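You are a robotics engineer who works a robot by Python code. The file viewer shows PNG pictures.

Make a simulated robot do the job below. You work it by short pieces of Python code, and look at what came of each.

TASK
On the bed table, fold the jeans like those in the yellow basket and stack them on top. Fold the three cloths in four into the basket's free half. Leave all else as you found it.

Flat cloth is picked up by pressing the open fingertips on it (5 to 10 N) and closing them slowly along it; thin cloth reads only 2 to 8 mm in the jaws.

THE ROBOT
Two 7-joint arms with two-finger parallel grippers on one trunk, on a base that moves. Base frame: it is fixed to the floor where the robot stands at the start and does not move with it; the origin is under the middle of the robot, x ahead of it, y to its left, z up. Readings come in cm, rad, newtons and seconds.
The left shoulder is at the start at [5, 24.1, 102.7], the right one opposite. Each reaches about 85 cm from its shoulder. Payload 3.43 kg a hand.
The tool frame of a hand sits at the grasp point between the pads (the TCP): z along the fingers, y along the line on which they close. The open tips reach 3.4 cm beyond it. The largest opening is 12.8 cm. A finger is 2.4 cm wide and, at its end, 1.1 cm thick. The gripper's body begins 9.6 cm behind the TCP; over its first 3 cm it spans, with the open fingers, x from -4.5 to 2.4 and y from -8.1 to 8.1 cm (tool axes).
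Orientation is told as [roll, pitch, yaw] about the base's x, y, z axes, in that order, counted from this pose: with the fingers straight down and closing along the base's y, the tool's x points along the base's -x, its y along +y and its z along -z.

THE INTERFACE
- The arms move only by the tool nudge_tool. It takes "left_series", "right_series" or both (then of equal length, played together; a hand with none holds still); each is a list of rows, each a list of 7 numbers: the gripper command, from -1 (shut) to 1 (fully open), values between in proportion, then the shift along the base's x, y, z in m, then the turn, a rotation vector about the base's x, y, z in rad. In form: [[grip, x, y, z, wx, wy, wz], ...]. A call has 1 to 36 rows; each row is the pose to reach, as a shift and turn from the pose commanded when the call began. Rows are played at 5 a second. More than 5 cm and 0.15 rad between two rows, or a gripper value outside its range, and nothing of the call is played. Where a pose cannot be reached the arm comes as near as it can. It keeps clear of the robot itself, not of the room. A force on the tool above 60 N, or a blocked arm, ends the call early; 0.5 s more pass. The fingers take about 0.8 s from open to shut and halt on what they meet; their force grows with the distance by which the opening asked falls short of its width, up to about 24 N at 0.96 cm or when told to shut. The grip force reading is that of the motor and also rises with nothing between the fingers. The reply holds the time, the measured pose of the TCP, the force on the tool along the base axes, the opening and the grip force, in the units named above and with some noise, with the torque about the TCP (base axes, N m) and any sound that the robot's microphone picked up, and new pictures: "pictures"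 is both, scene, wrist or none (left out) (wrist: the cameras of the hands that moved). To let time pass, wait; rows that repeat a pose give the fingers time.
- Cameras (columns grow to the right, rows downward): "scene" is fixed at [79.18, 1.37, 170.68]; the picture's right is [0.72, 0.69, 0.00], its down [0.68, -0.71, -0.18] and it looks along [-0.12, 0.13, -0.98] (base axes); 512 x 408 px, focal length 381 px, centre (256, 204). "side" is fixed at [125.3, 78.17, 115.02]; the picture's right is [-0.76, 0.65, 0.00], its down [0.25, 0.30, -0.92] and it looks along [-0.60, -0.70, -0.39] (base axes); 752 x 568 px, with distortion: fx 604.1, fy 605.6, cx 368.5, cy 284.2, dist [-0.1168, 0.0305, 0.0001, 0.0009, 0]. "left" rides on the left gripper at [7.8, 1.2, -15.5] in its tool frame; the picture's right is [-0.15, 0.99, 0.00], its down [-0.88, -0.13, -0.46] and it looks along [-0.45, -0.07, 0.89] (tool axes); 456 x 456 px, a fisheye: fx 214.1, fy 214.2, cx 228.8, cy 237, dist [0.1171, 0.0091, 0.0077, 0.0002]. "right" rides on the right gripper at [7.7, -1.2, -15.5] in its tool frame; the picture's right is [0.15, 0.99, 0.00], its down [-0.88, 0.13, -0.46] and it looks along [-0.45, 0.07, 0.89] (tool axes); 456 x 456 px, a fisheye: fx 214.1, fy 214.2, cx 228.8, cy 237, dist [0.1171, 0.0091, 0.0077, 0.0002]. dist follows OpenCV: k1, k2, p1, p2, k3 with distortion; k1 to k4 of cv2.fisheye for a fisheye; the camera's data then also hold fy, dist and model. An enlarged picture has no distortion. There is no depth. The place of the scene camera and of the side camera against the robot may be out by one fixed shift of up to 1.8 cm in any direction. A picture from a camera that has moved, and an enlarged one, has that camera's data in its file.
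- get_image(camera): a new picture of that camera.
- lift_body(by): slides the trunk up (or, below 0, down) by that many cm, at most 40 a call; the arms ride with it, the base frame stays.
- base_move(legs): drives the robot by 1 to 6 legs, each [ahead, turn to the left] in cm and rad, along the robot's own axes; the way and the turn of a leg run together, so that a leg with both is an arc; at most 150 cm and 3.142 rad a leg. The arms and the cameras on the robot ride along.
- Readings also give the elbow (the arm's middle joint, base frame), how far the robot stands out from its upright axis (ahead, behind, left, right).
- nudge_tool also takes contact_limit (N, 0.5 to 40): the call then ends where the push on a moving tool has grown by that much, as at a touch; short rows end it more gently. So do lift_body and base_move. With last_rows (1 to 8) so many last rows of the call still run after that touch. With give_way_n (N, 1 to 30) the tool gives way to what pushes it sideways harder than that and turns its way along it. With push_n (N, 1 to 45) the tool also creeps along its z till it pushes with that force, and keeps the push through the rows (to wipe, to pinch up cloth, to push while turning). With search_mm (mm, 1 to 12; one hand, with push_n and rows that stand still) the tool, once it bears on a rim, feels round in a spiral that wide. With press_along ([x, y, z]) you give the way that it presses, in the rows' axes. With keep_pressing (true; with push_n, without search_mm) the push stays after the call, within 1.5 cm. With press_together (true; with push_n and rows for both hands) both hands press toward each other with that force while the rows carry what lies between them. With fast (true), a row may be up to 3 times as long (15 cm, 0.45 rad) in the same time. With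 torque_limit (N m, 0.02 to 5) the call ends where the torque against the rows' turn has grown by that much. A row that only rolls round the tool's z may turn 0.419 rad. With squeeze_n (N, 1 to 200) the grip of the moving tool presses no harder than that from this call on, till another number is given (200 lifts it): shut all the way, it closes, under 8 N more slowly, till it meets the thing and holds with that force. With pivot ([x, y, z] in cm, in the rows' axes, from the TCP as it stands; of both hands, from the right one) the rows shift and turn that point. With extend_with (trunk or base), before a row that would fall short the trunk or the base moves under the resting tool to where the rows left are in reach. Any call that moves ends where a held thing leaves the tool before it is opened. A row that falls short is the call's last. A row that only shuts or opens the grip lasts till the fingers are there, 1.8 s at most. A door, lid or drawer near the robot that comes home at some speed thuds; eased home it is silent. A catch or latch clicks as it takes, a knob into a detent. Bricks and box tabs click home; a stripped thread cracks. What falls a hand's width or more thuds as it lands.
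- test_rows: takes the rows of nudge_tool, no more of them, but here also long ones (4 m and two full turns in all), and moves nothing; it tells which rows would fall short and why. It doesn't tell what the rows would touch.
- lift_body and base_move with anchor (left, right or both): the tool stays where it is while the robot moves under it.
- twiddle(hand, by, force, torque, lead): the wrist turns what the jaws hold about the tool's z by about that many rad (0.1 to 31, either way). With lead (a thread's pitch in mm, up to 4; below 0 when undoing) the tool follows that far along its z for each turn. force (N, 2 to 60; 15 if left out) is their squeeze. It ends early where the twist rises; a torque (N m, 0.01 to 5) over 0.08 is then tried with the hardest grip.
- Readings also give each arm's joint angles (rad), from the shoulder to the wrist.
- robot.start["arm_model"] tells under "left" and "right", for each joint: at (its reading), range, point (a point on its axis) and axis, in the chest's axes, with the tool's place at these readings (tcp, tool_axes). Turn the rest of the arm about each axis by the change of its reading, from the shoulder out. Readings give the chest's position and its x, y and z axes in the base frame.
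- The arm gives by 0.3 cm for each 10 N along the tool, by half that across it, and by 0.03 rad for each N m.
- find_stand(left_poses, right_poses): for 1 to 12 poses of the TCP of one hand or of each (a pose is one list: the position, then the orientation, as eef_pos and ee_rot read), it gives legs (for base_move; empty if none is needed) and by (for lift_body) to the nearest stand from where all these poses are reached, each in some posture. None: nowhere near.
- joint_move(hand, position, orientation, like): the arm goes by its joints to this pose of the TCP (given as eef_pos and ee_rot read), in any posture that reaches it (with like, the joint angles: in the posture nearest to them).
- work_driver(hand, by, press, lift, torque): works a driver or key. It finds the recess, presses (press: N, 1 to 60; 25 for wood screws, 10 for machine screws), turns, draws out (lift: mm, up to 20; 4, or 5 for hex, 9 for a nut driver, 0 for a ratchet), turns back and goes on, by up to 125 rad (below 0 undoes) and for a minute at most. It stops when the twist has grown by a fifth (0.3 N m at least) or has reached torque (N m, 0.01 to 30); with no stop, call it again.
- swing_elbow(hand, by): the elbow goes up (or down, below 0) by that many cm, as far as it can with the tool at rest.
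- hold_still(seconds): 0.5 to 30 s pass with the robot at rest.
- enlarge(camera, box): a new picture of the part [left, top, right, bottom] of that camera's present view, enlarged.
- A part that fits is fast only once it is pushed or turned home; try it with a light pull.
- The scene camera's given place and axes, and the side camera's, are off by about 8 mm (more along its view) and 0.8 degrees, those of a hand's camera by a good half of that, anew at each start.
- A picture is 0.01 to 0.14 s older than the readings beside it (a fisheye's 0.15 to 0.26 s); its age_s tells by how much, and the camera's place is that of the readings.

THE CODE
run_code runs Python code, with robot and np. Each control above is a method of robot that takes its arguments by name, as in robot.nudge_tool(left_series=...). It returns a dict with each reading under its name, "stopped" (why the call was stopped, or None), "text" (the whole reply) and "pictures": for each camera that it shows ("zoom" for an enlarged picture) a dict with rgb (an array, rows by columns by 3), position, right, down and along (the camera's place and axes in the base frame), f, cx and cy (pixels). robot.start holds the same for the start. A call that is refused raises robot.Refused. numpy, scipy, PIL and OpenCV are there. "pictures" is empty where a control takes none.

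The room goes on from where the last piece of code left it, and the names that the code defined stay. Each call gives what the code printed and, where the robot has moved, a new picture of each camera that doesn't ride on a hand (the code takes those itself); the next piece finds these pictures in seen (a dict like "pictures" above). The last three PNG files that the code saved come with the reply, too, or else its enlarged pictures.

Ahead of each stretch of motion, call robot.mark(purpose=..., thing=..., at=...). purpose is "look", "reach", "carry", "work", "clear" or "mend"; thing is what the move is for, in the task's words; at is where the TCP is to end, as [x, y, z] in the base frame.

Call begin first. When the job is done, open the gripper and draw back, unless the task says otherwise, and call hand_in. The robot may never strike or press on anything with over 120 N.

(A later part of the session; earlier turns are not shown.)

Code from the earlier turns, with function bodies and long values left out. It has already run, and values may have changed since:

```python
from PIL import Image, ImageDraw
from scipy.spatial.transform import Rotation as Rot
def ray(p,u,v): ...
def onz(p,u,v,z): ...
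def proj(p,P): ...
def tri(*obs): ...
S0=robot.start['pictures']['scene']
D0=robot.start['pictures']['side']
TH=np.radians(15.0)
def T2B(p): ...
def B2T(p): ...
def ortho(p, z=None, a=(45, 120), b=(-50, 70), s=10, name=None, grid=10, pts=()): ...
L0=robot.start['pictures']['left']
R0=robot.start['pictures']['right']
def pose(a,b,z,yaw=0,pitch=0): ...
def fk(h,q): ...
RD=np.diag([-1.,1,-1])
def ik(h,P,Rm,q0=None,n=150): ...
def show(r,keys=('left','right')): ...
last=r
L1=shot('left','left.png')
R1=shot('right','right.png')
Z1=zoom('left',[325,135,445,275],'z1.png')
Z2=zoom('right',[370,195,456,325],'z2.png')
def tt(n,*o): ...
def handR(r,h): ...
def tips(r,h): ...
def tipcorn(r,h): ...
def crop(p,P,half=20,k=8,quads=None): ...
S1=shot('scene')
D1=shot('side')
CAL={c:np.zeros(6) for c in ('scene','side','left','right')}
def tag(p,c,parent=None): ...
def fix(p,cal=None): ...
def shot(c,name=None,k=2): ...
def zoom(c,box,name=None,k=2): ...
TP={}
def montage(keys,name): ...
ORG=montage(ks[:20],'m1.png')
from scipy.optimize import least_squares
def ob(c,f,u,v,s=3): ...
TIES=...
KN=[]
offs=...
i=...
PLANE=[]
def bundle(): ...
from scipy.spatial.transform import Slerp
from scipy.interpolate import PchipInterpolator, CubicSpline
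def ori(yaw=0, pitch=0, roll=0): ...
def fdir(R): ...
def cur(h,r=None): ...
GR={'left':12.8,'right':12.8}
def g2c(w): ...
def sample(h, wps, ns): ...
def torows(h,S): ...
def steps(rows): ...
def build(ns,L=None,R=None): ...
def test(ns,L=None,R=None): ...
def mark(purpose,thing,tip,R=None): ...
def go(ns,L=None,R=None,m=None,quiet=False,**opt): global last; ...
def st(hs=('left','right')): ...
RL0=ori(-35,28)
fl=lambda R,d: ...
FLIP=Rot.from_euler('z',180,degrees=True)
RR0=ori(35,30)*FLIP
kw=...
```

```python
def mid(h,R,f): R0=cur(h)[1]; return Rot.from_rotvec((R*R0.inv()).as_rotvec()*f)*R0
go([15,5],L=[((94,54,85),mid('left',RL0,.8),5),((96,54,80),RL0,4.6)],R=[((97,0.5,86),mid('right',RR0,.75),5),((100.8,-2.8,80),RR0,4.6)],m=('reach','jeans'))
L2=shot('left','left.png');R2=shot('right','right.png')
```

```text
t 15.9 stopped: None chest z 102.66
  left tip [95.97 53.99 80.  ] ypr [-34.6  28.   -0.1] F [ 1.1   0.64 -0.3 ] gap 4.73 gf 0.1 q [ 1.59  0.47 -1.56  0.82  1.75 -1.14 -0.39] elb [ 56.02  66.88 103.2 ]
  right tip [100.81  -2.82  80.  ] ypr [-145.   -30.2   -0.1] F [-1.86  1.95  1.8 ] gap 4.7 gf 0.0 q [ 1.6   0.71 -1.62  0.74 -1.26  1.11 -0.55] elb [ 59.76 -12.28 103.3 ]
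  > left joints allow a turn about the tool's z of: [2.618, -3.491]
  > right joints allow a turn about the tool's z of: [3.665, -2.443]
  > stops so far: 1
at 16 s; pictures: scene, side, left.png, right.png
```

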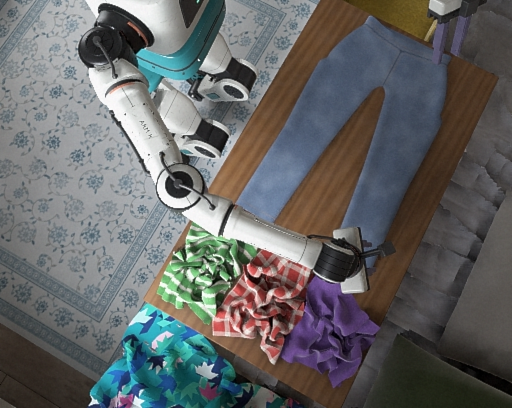

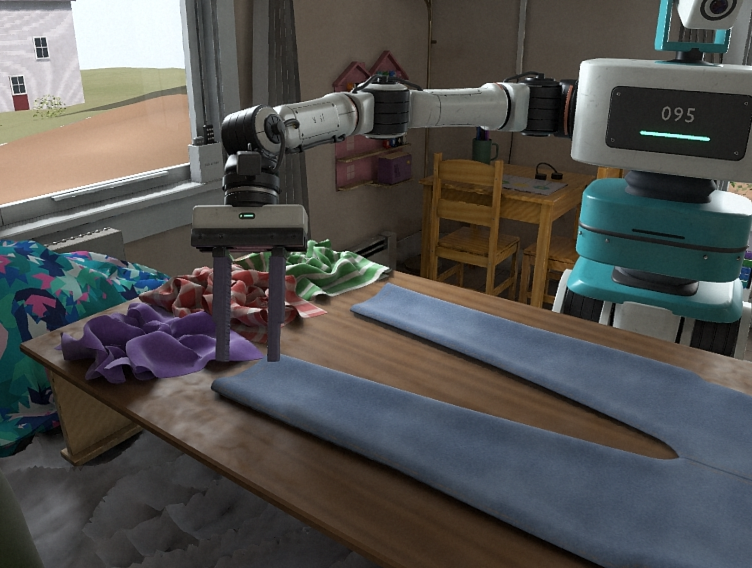

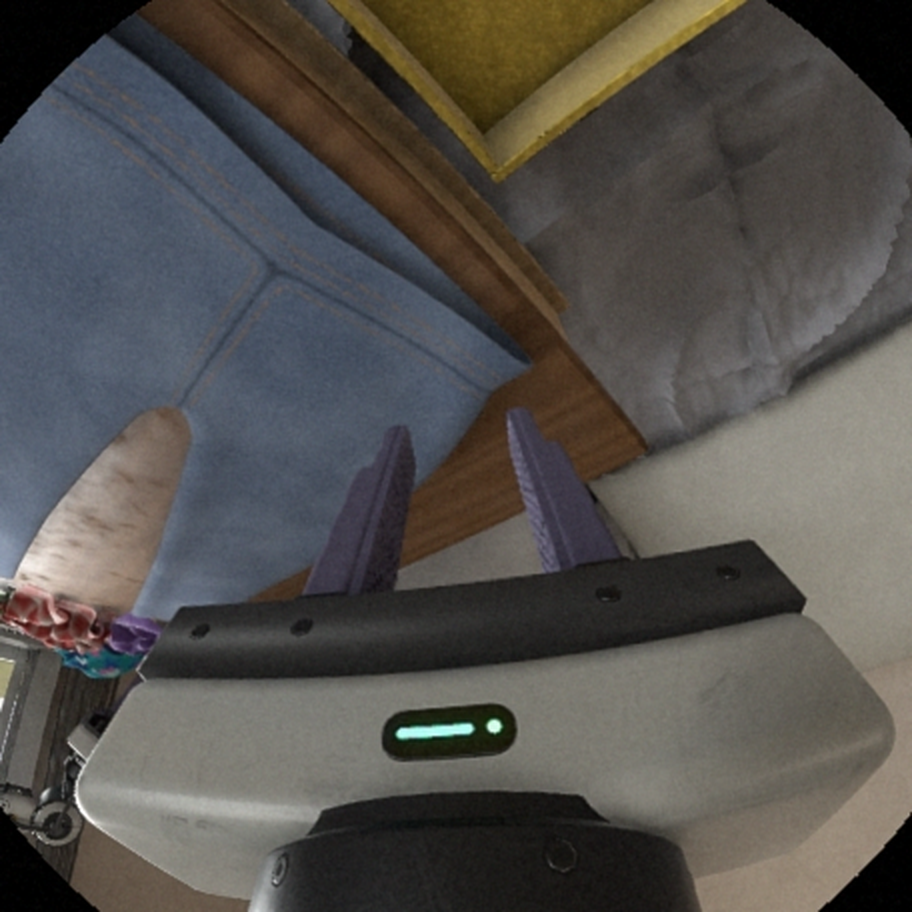

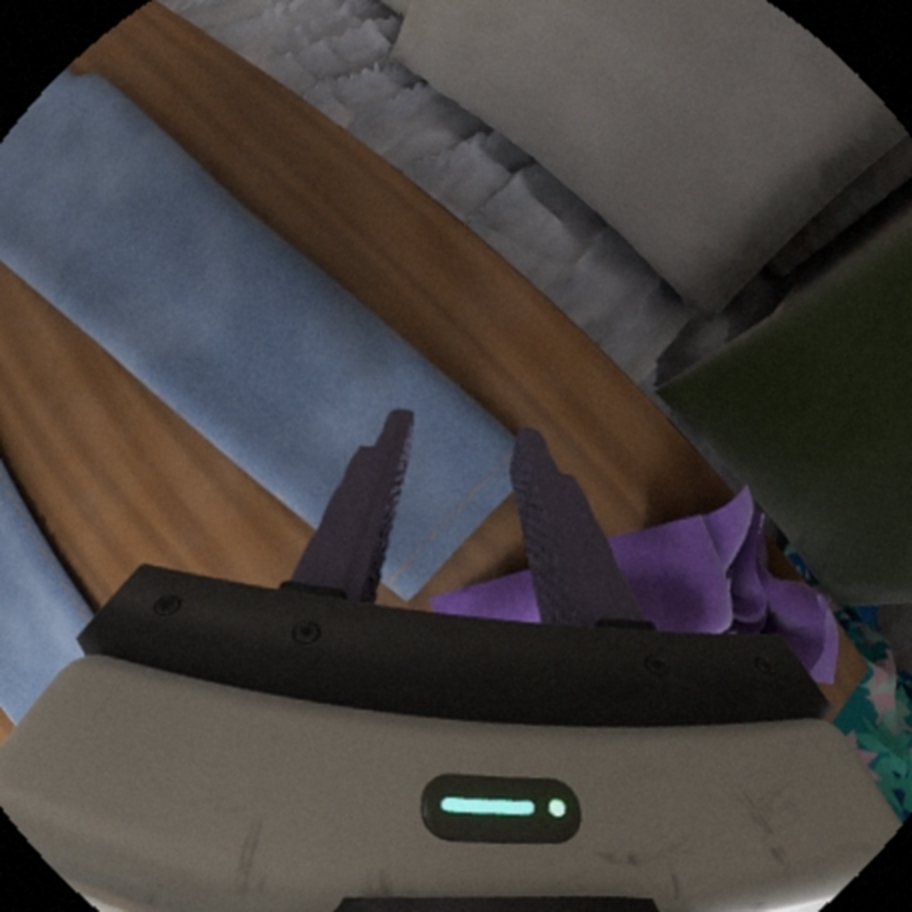

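```python
TIES['seamT'].append((L2,274/2,272/2,1));TIES['seamV'].append((L2,305/2,214/2,1.5))
TIES['tcFL']=[(L2,648/2,452/2,1),ob('scene','tcFL',435,458)]
TIES['pc'].append((R2,431/2,602/2,1))
TIES['hfi']=[(R2,408/2,599/2,1),ob('scene','hfi',717,141,4)]
TIES['rimFN']=[(L2,497/2,180/2,1),(L1,503/2,562/2,1)]
TIES['florFN']=[(L2,483/2,135/2,1),(L1,511/2,521/2,1)]
bundle()
def refix(*ps):
    for p in ps: fix(p)
refix(S0,S1,D0,D1,L1,R1,L2,R2,Z1,Z2)
def quads(tip,R,g):
    M=R.as_matrix()@RD
    return [[np.array(tip)+M@np.array([x,s*(g/2+y),0]) for x,y in ((-1.2,0),(1.2,0),(1.2,1.0),(-1.2,1.0))] for s in (-1,1)]
def over(p,items,name,k=2):
    im=Image.fromarray(p['rgb']).resize((int(p['rgb'].shape[1]*k),int(p['rgb'].shape[0]*k)),Image.LANCZOS);d=ImageDraw.Draw(im)
    for it in items:
        for q in quads(*it): d.polygon([tuple(a*k) for a in proj(p,T2B(q))],outline=(255,255,0))
    im.save(name)
ZL=zoom('left',[150,110,310,270]);ZR=zoom('right',[150,160,310,320])
over(ZL,[((96,54,76.2),RL0,4.6)],'z1.png');over(ZR,[((100.8,-2.8,76.2),RR0,4.6)],'z2.png')
```

```text
scene [-0.09  0.47  0.12] [ 1.08  0.36 -0.81]
side [ 0.27 -0.35 -0.06] [-0.48  0.61  0.13]
left [0.06 0.08 0.31] [-0.12  0.03 -0.38]
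right [ 0.06 -0.31 -0.31] [-0.22 -0.1   0.6 ]
shift [ 0.82  0.28 -0.14] rms 0.6274036739735231 4.707335550761599
hno [66.04 -6.33 76.82] [0.05, 0.05, 0.09]
hni [76.57 -6.36 76.24] [0.18, 0.05, 0.2]
hfo [103.39  -6.63  76.53] [0.1, 0.25, 0.29]
rc [78.28 -9.19 75.68] [0.03, 0.01, 0.04]
pc [93.5  -7.41 75.67] [0.01, 0.04, 0.03]
gc2 [60.65 -9.72 75.65] [0.07, 0.03, 0.08]
seamT [85.27 53.14 75.76] [0.16, 0.07, 0.17]
seamV [84.98 56.12 75.95] [0.09, 0.07, 0.14]
wn [72.87 58.14 76.53] [0.16, 0.29, 0.14]
tcNL [58.65 59.81 75.29] [0.0, 0.0]
tcNR [ 58.   -37.36  75.74] [0.01, 0.01]
rimFL [ 91.59 104.57  70.2 ] [0.06, 0.06]
hemB [72.84 83.85 66.59] [0.01, 0.01]
tcFL [112.03  59.31  75.18] [0.0, 0.0]
hfi [92.74 -6.34 75.59] [0.04, 0.04]
rimFN [91.41 61.78 69.66] [0.03, 0.03]
florFN [91.01 62.35 62.22] [0.59, 0.59]
at 16 s; pictures: z1.png, z2.png
```

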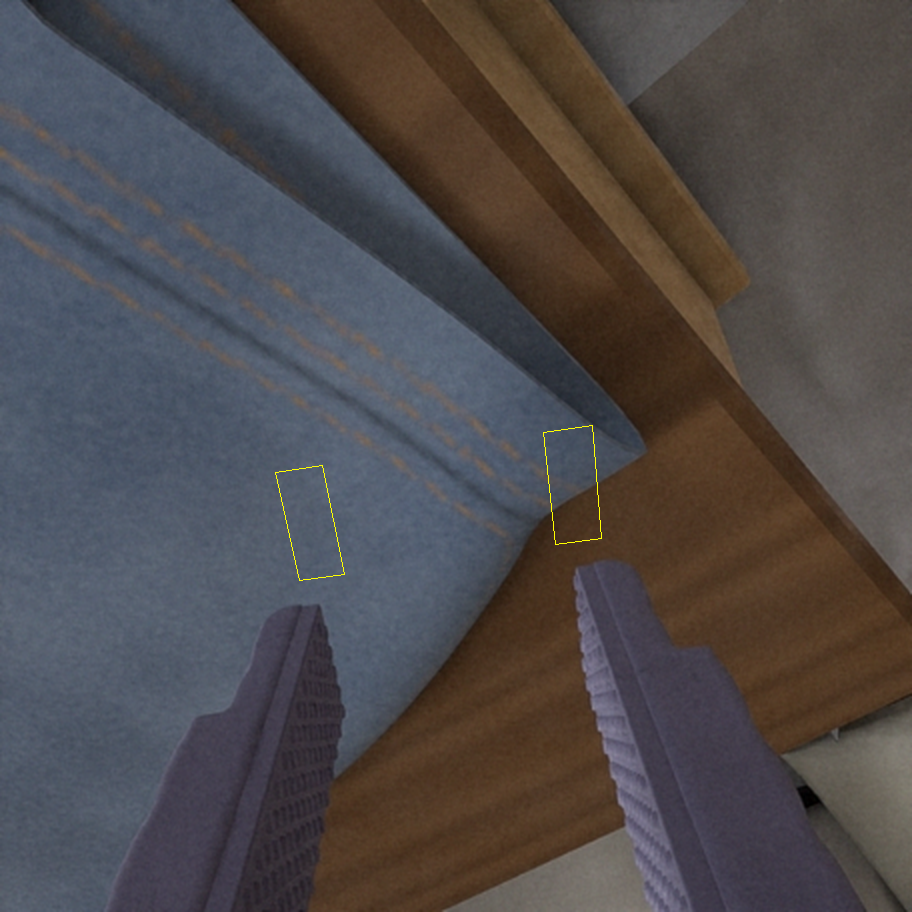

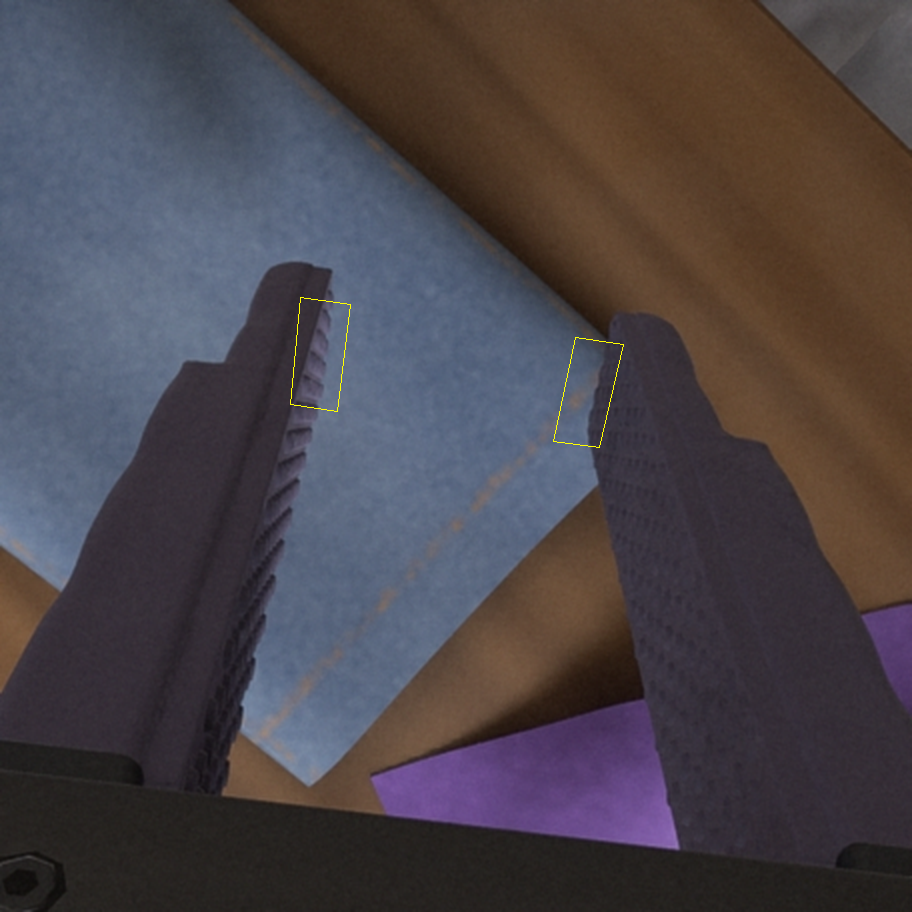

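```python
go([3],L=[((95.6,54,76.9),RL0,4.6)],R=[((100.8,-2.8,76.9),RR0,4.6)],m=('reach','jeans'))
r=go([6],L=[(None,None,None)],R=[(None,None,None)],push_n=7,press_along=[0,0,-1])
L3=shot('left','left.png');R3=shot('right','right.png')
```

```text
t 16.9 stopped: None chest z 102.66
  left tip [95.64 54.02 76.89] ypr [-35.2  28.1  -0.1] F [1.18 0.93 0.6 ] gap 4.73 gf 0.1 q [ 1.53  0.49 -1.56  0.84  1.73 -1.09 -0.4 ] elb [ 55.81  67.25 101.6 ]
  right tip [100.75  -2.74  76.88] ypr [-144.9  -30.2    0. ] F [-0.17 -0.26 -0.2 ] gap 4.7 gf 0.0 q [ 1.54  0.71 -1.62  0.74 -1.26  1.05 -0.57] elb [ 59.63 -12.36 101.9 ]
  > left joints allow a turn about the tool's z of: [2.618, -3.491]
  > right joints allow a turn about the tool's z of: [3.665, -2.443]
  > stops so far: 1
t 18.6 stopped: None chest z 102.66
  left tip [95.61 54.   76.42] ypr [-35.3  28.2   0.4] F [0.95 1.61 6.  ] gap 4.52 gf 0.0 q [ 1.52  0.49 -1.56  0.85  1.72 -1.07 -0.39] elb [ 55.71  67.27 101.3 ]
  right tip [100.77  -2.8   76.45] ypr [-144.8  -30.2    0.2] F [-3.07 -2.18  6.6 ] gap 4.44 gf 0.7 q [ 1.53  0.7  -1.61  0.73 -1.26  1.04 -0.57] elb [ 59.78 -12.19 101.6 ]
  > left joints allow a turn about the tool's z of: [2.618, -3.491]
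  > right joints allow a turn about the tool's z of: [3.665, -2.443]
  > stops so far: 1
at 19 s; pictures: scene, side, left.png, right.png
```

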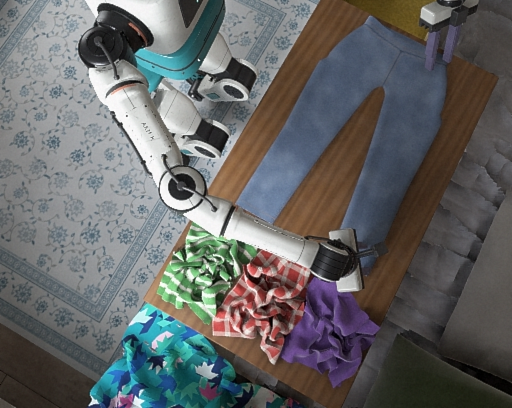

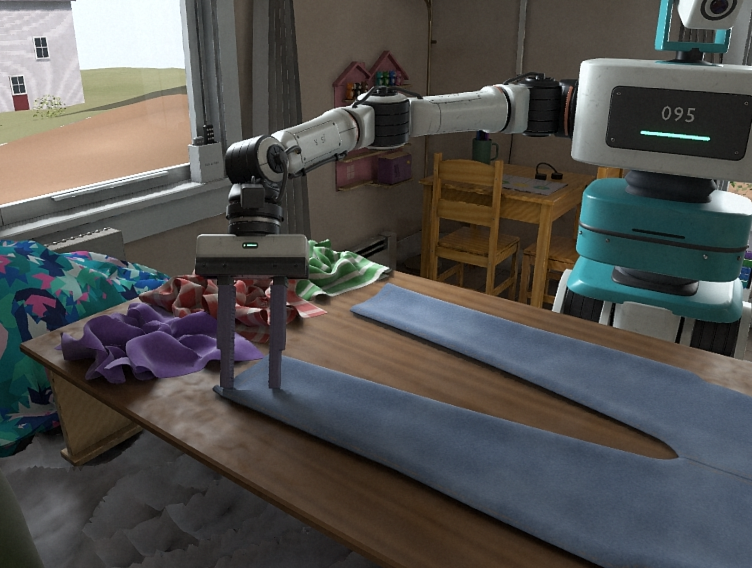

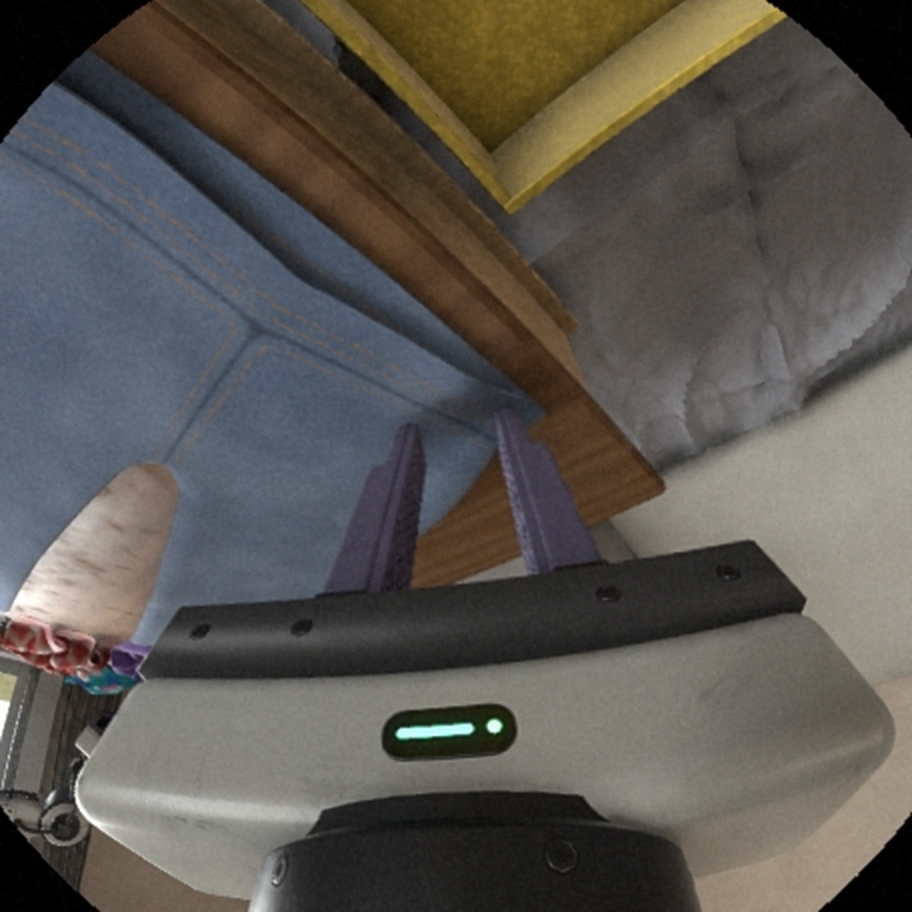

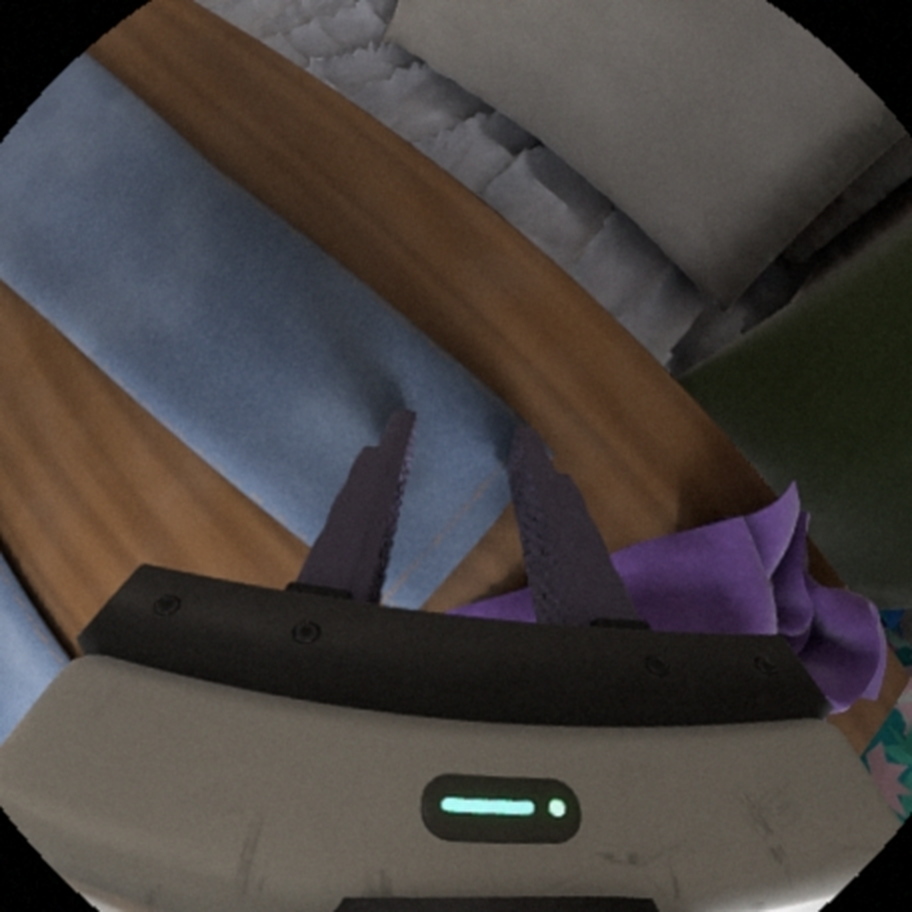

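```python
pl,_=cur('left');pr,_=cur('right')
r=go([9,2],L=[(pl+[-1.0,-1.45,0],None,0),(None,None,0)],R=[(pr+[-1.0,1.45,0],None,0),(None,None,0)],m=('work','jeans'),push_n=7,press_along=[0,0,-1])
ZL=zoom('left',[150,130,310,290],'z1.png');ZR=zoom('right',[150,140,310,300],'z2.png');zoom('side',[170,320,330,440],'z3.png',1.3);
```

```text
t 26.0 stopped: None chest z 102.66
  left tip [94.72 52.68 76.44] ypr [-35.5  28.6   0.4] F [2.19 2.   7.  ] gap 0.75 gf 3.9 q [ 1.52  0.52 -1.57  0.95  1.69 -1.05 -0.32] elb [ 55.21  68.13 101.3 ]
  right tip [99.85 -1.36 76.47] ypr [-145.1  -30.6    0.2] F [ 0.89 -2.1   7.6 ] gap 0.67 gf 5.3 q [ 1.54  0.75 -1.64  0.87 -1.3   1.01 -0.47] elb [ 58.91 -13.51 101.9 ]
  > left joints allow a turn about the tool's z of: [2.618, -3.316]
  > right joints allow a turn about the tool's z of: [3.491, -2.443]
  > stops so far: 1
at 26 s; pictures: scene, side, z1.png, z2.png, z3.png
```

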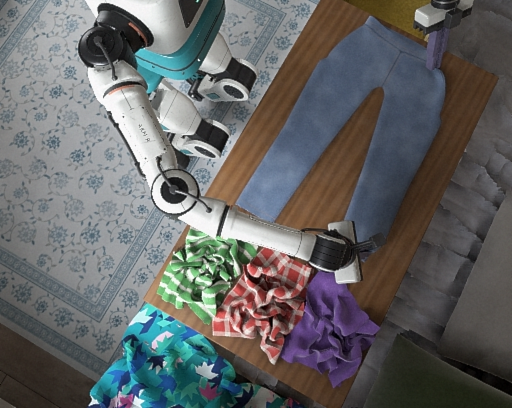

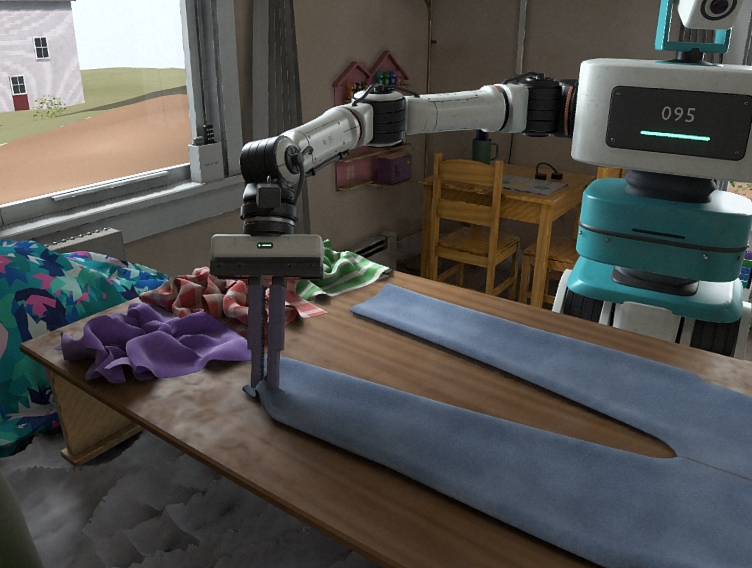

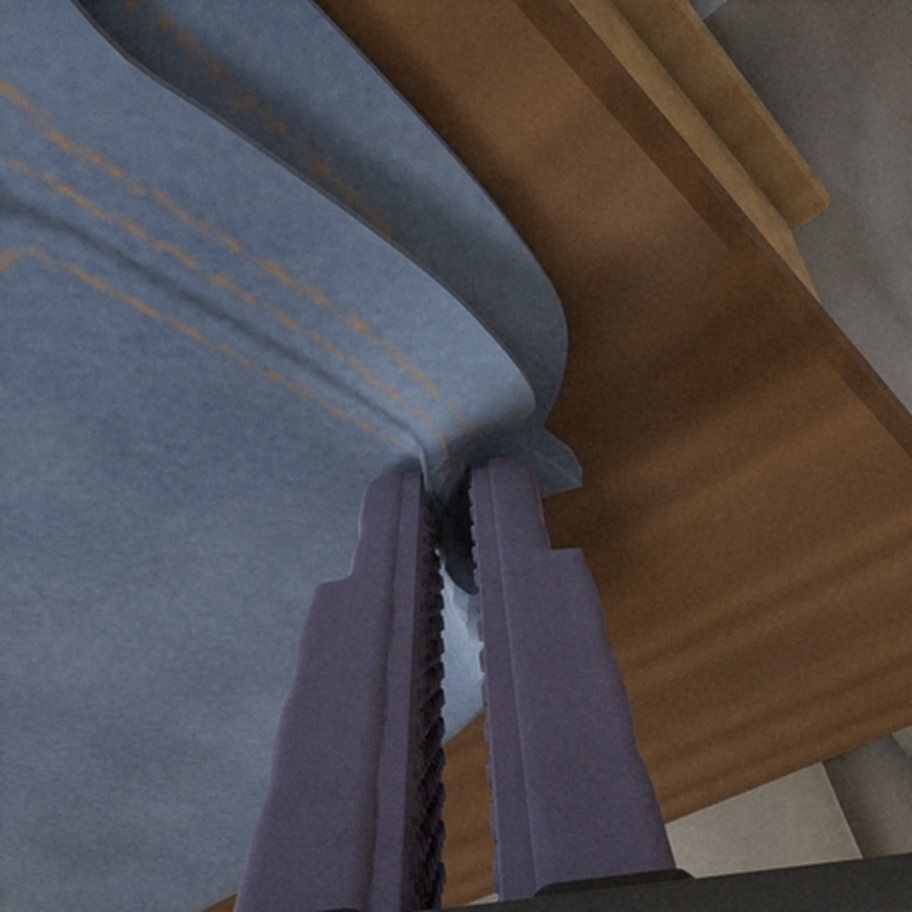

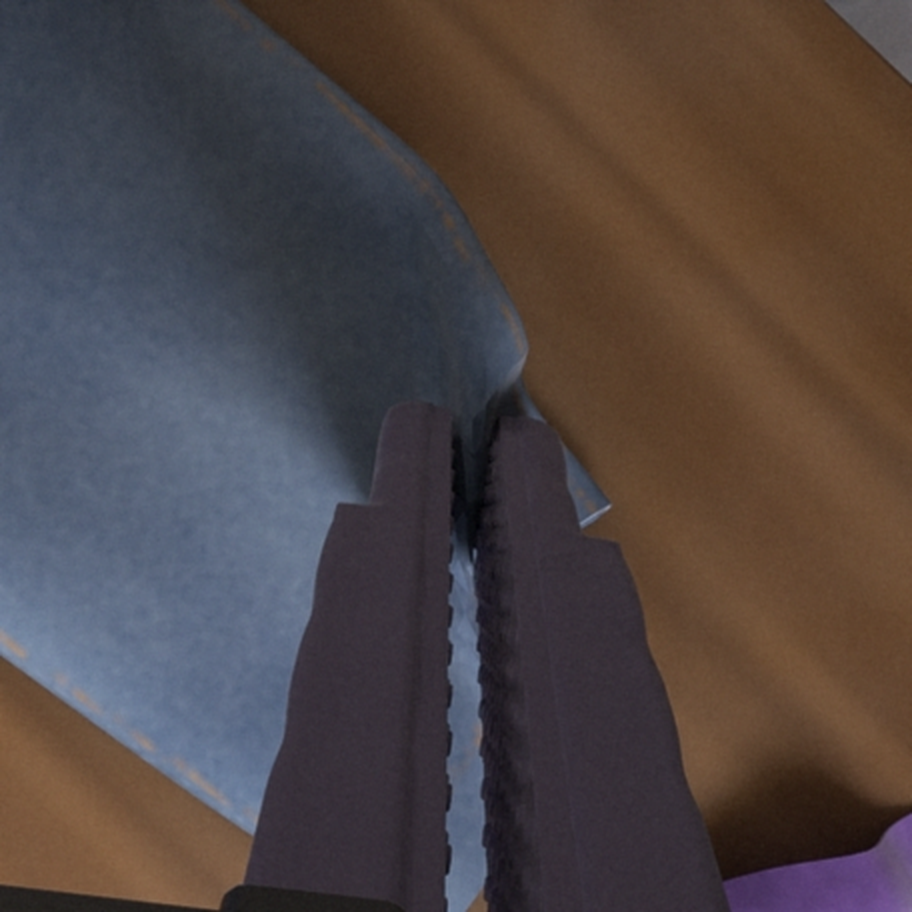

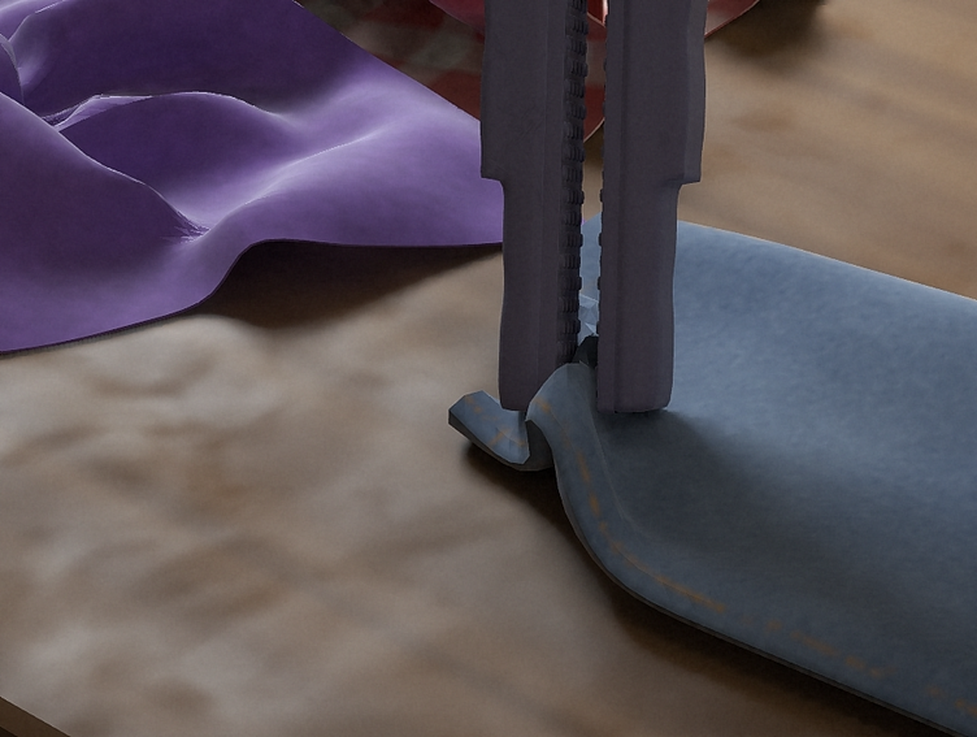

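```python
r=go([2,3,3,3],L=[((94.3,52.7,78.0),None,0),((92.5,52.7,82.2),fl(RL0,6),0),((89,52.7,85),fl(RL0,13),0),((85,52.7,85.7),fl(RL0,20),0)],
 R=[((99.4,-1.4,78.5),None,0),((96.5,-1.4,84),fl(RR0,6),0),((91,-1.4,87.3),fl(RR0,13),0),((85,-1.4,88),fl(RR0,20),0)],m=('work','jeans'))
L3=shot('left','left.png');R3=shot('right','right.png')
```

```text
t 28.8 stopped: None chest z 102.67
  left tip [84.92 52.47 85.14] ypr [-43.5  43.1  14.9] F [1.36 0.05 1.  ] gap 0.35 gf 23.1 q [ 1.63  1.03 -1.59  1.88  1.26 -0.87  0.23] elb [ 44.13  78.97 103.7 ]
  right tip [84.91 -1.34 87.56] ypr [-135.2  -44.8   15.7] F [-2.55 -0.25 -1.8 ] gap 0.61 gf 3.8 q [ 1.73  1.44 -1.63  2.01 -1.76  0.86  0.08] elb [ 41.94 -25.84 103.5 ]
  > left joints allow a turn about the tool's z of: [3.316, -2.793]
  > right joints allow a turn about the tool's z of: [2.793, -2.967]
  > stops so far: 1
at 29 s; pictures: scene, side, left.png, right.png
```

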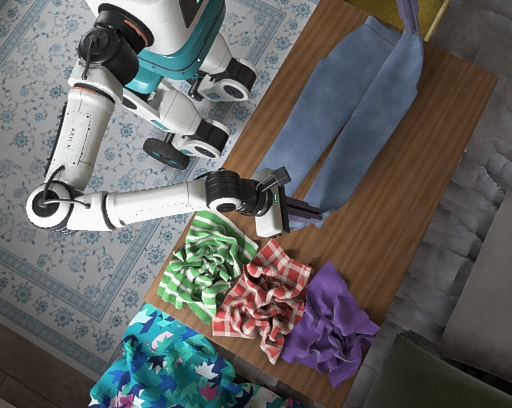

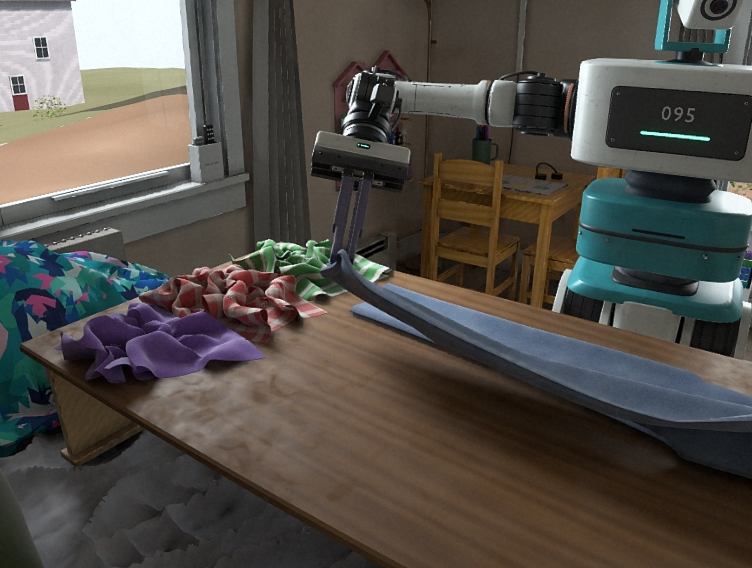

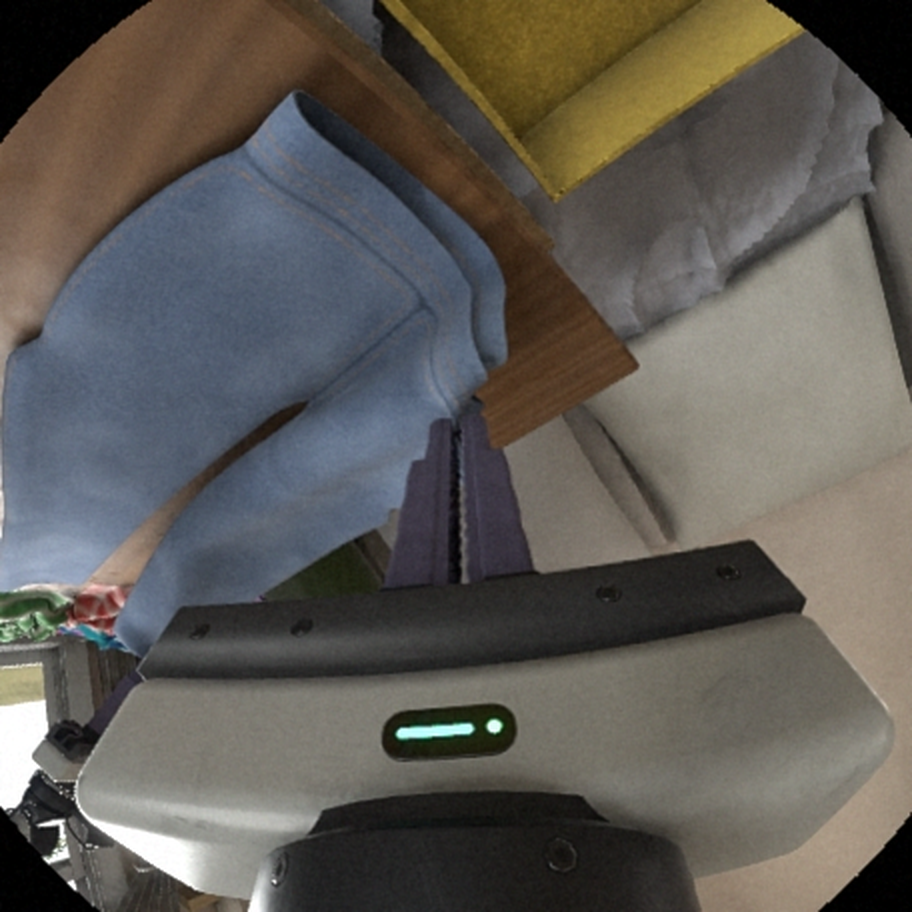

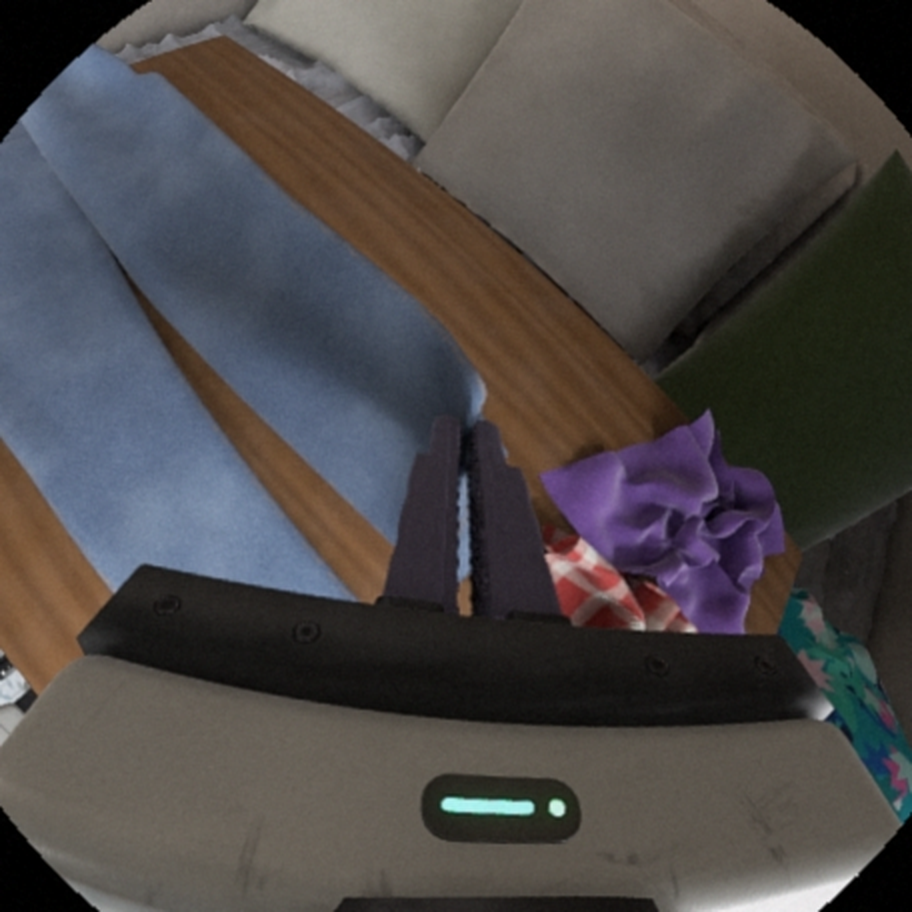

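```python
S2=shot('scene');D2=shot('side')
ZD=zoom('side',[300,200,752,541],'z1.png',1.6);ZS=zoom('scene',[200,0,500,240],'z2.png',2.4)
ortho(S2,z=80,name='o.png',a=(55,115),b=(-20,65),s=14,grid=5)
```

```text
at 29 s; pictures: z1.png, z2.png, o.png
```

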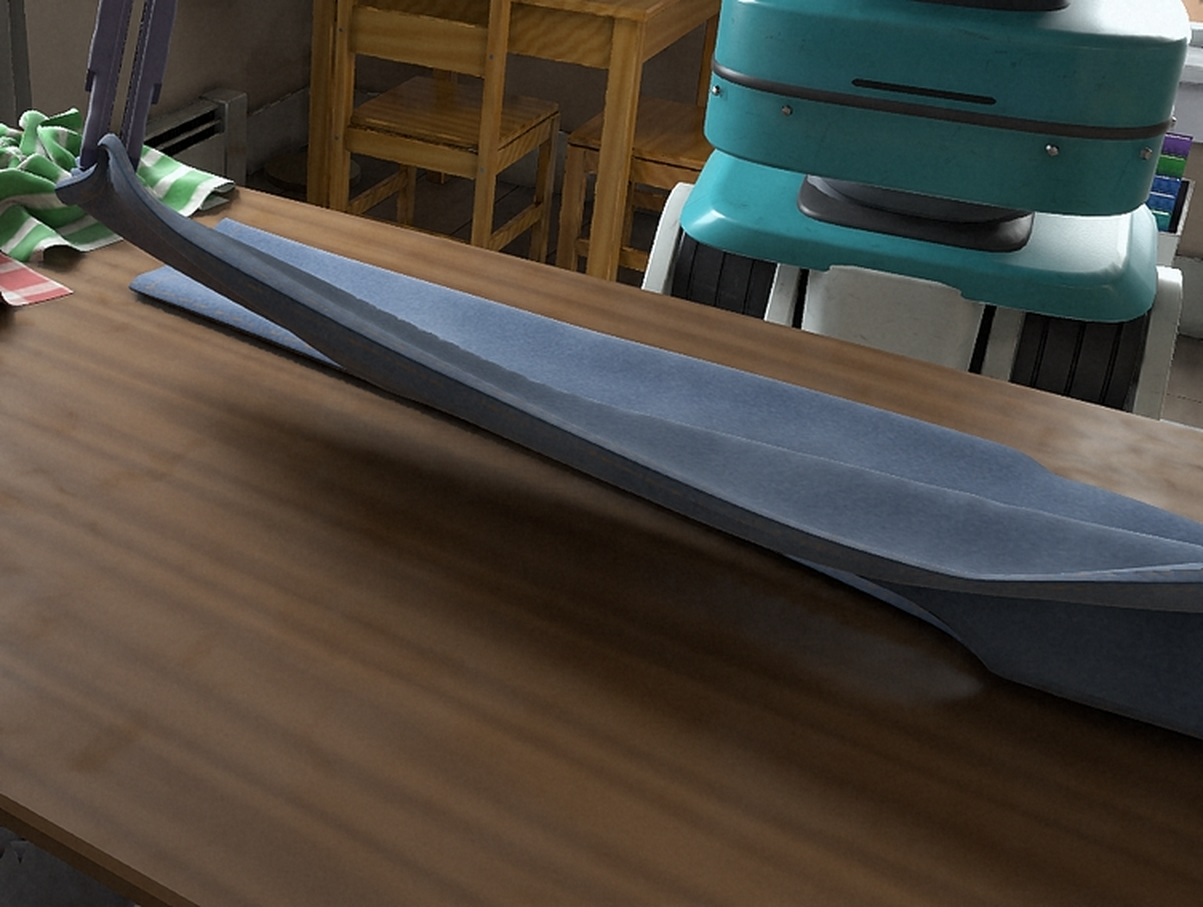

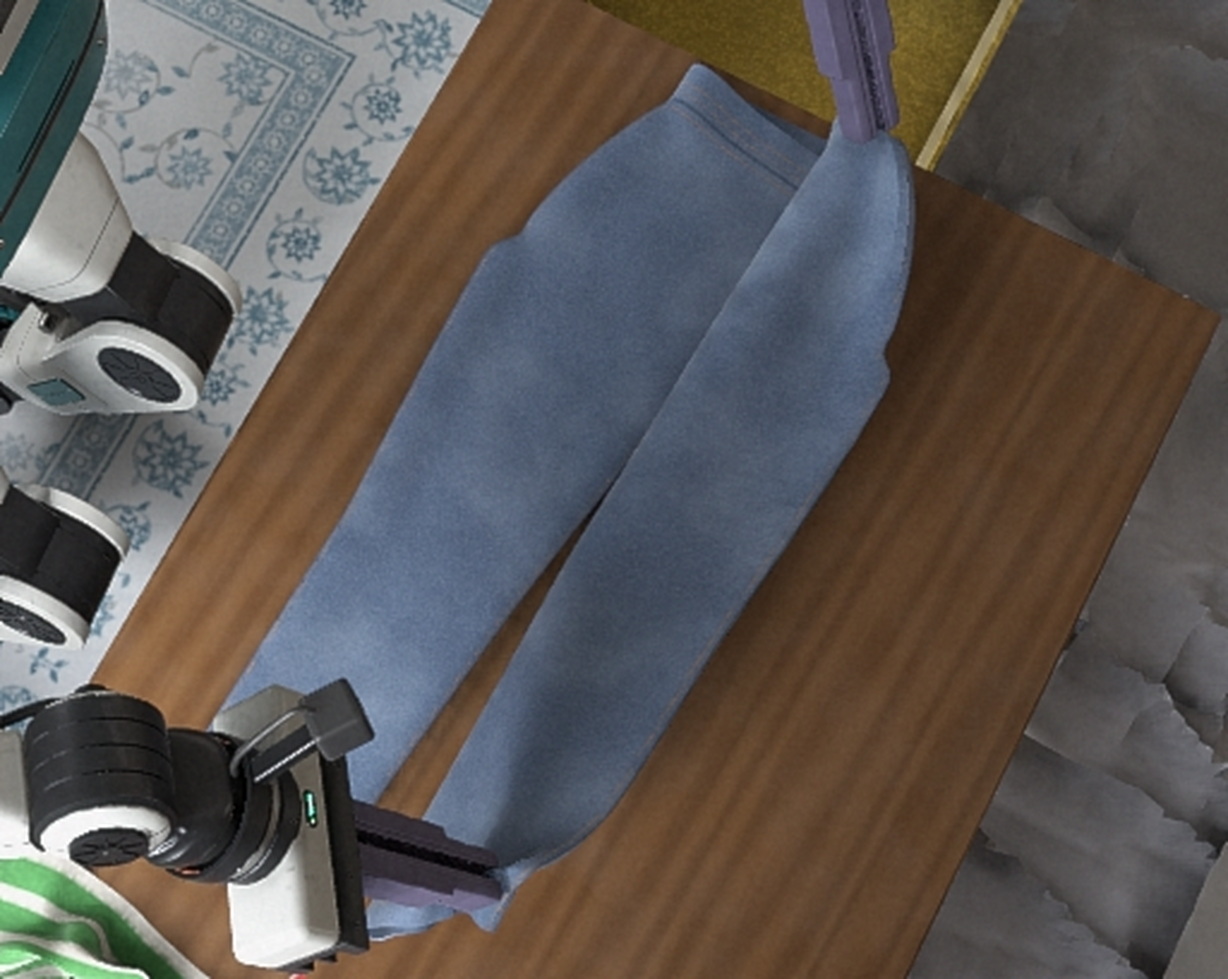

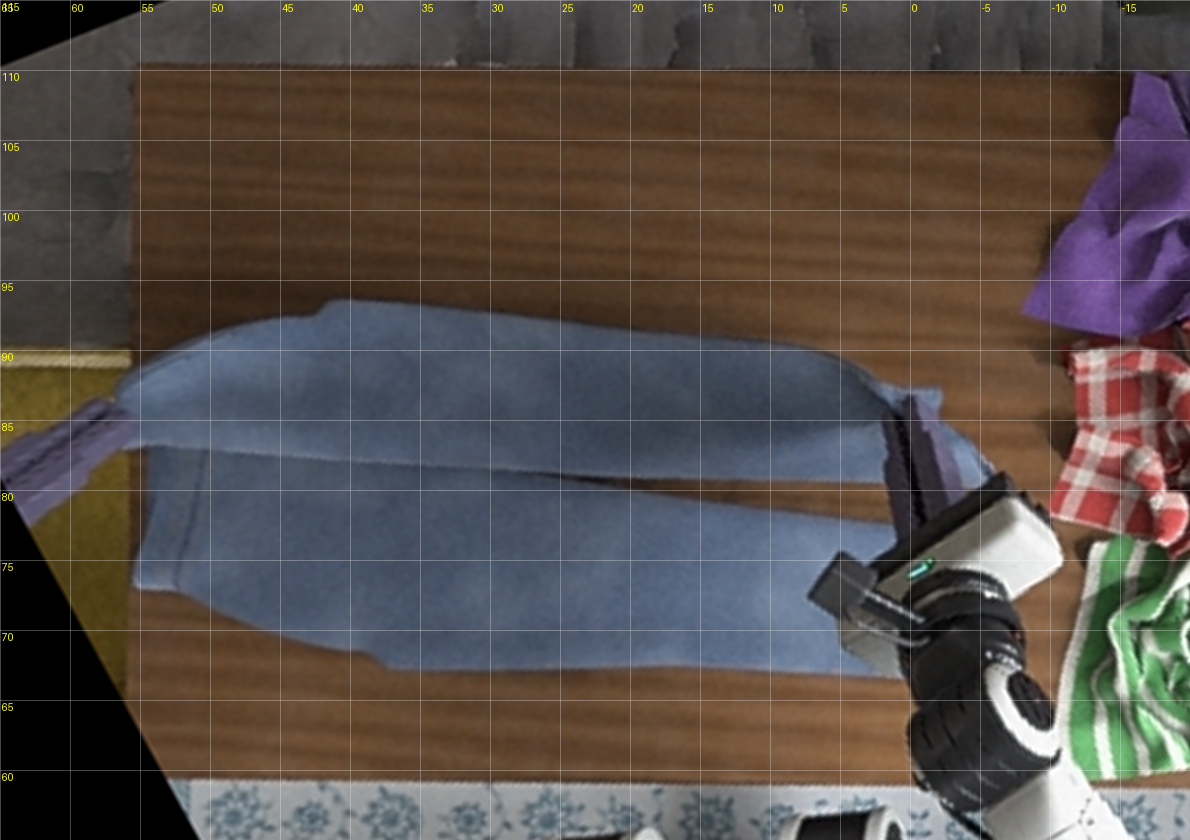

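```python
r=robot.get_image(camera='side');print(r['text']);print([k for k in r])
tt('hip notch',(ZS,888/2.4,375/2.4),(L3,390/2,510/2))
tt('hip notch',(ZS,888/2.4,375/2.4),(R3,160/2,73/2))
tt('crotch',(L3,307/2,402/2),(ZD,990/1.6,672/1.6))
tt('hem outer corner',(ZS,492/2.4,930/2.4),(ZD,57/1.6,190/1.6))
print(last['text'])
```

```text
taken
['stopped', 'text', 'taken', 'pictures']
hip notch [92.73 39.32 83.08] [0.03, 0.03]
hip notch [92.69 38.33 84.46] [0.19, 0.19]
crotch [85.   41.26 75.81] [0.01, 0.01]
hem outer corner [86.56 -3.29 86.24] [0.01, 0.01]
time: 28.8
left_eef_pos: [66.06, 72.96, 87.54]
left_ee_rot: [0.26, -0.752, -0.497]
left_wrist_force: [1.3, 0.4, 1.0]
left_ft_torque: [-0.02, 0.41, -0.17]
left_finger_gap: 0.35
left_grip_force: 23.1
left_joint angles: [1.63, 1.026, -1.595, 1.88, 1.262, -0.866, 0.23]
left_elbow: [22.19, 87.7, 103.7]
right_eef_pos: [80.41, 19.15, 89.88]
right_ee_rot: [0.274, 0.782, -2.098]
right_wrist_force: [-2.4, -0.9, -1.8]
right_ft_torque: [0.59, -0.41, 0.12]
right_finger_gap: 0.61
right_grip_force: 3.8
right_joint angles: [1.731, 1.44, -1.632, 2.009, -1.758, 0.864, 0.077]
right_elbow: [47.2, -14.1, 103.5]
left joints allow a turn about the tool's z of: [3.316, -2.793]
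right joints allow a turn about the tool's z of: [2.793, -2.967]
trunk travel left (down, up): [-19.8, 20.3]
robot x, y, heading: [17.91, 32.84, 0.357]
stands out: [62.0, 28.0, 56.0, 61.0]
chest position: [18.04, 33.28, 102.67]
chest axes: [[0.938, 0.3467, -0.0001], [-0.3467, 0.938, 0.0], [0.0001, 0.0001, 1.0]]
stops so far: 1
at 29 s; pictures: none, as the robot has not moved
```

```python
go([3,3],L=[((83.3,52.6,82),fl(RL0,12),0),((82.3,52.6,78.8),fl(RL0,5),0)],R=[((86,-1.4,82),fl(RR0,11),0),((86.8,-1.4,77.4),fl(RR0,3),0)],m=('mend','jeans'))
S2=shot('scene');L3=shot('left','left.png')
ortho(S2,z=77,name='o.png',a=(55,115),b=(-20,65),s=14,grid=5)
```

```text
t 31.1 stopped: None chest z 102.63
  left tip [82.23 52.66 78.83] ypr [-37.2  32.    3.6] F [1.77 0.04 1.4 ] gap 0.35 gf 23.6 q [ 1.59  0.96 -1.62  1.77  1.46 -0.98  0.12] elb [ 45.82  77.89 102.8 ]
  right tip [86.82 -1.37 77.45] ypr [-143.5  -32.4    2.5] F [-1.71 -0.58  0.7 ] gap 0.58 gf 3.1 q [ 1.66  1.22 -1.76  1.7  -1.56  0.9  -0.06] elb [ 48.22 -23.27 103.4 ]
  > left joints allow a turn about the tool's z of: [3.142, -2.793]
  > right joints allow a turn about the tool's z of: [2.967, -2.967]
  > stops so far: 1
at 31 s; pictures: scene, side, left.png, o.png
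```

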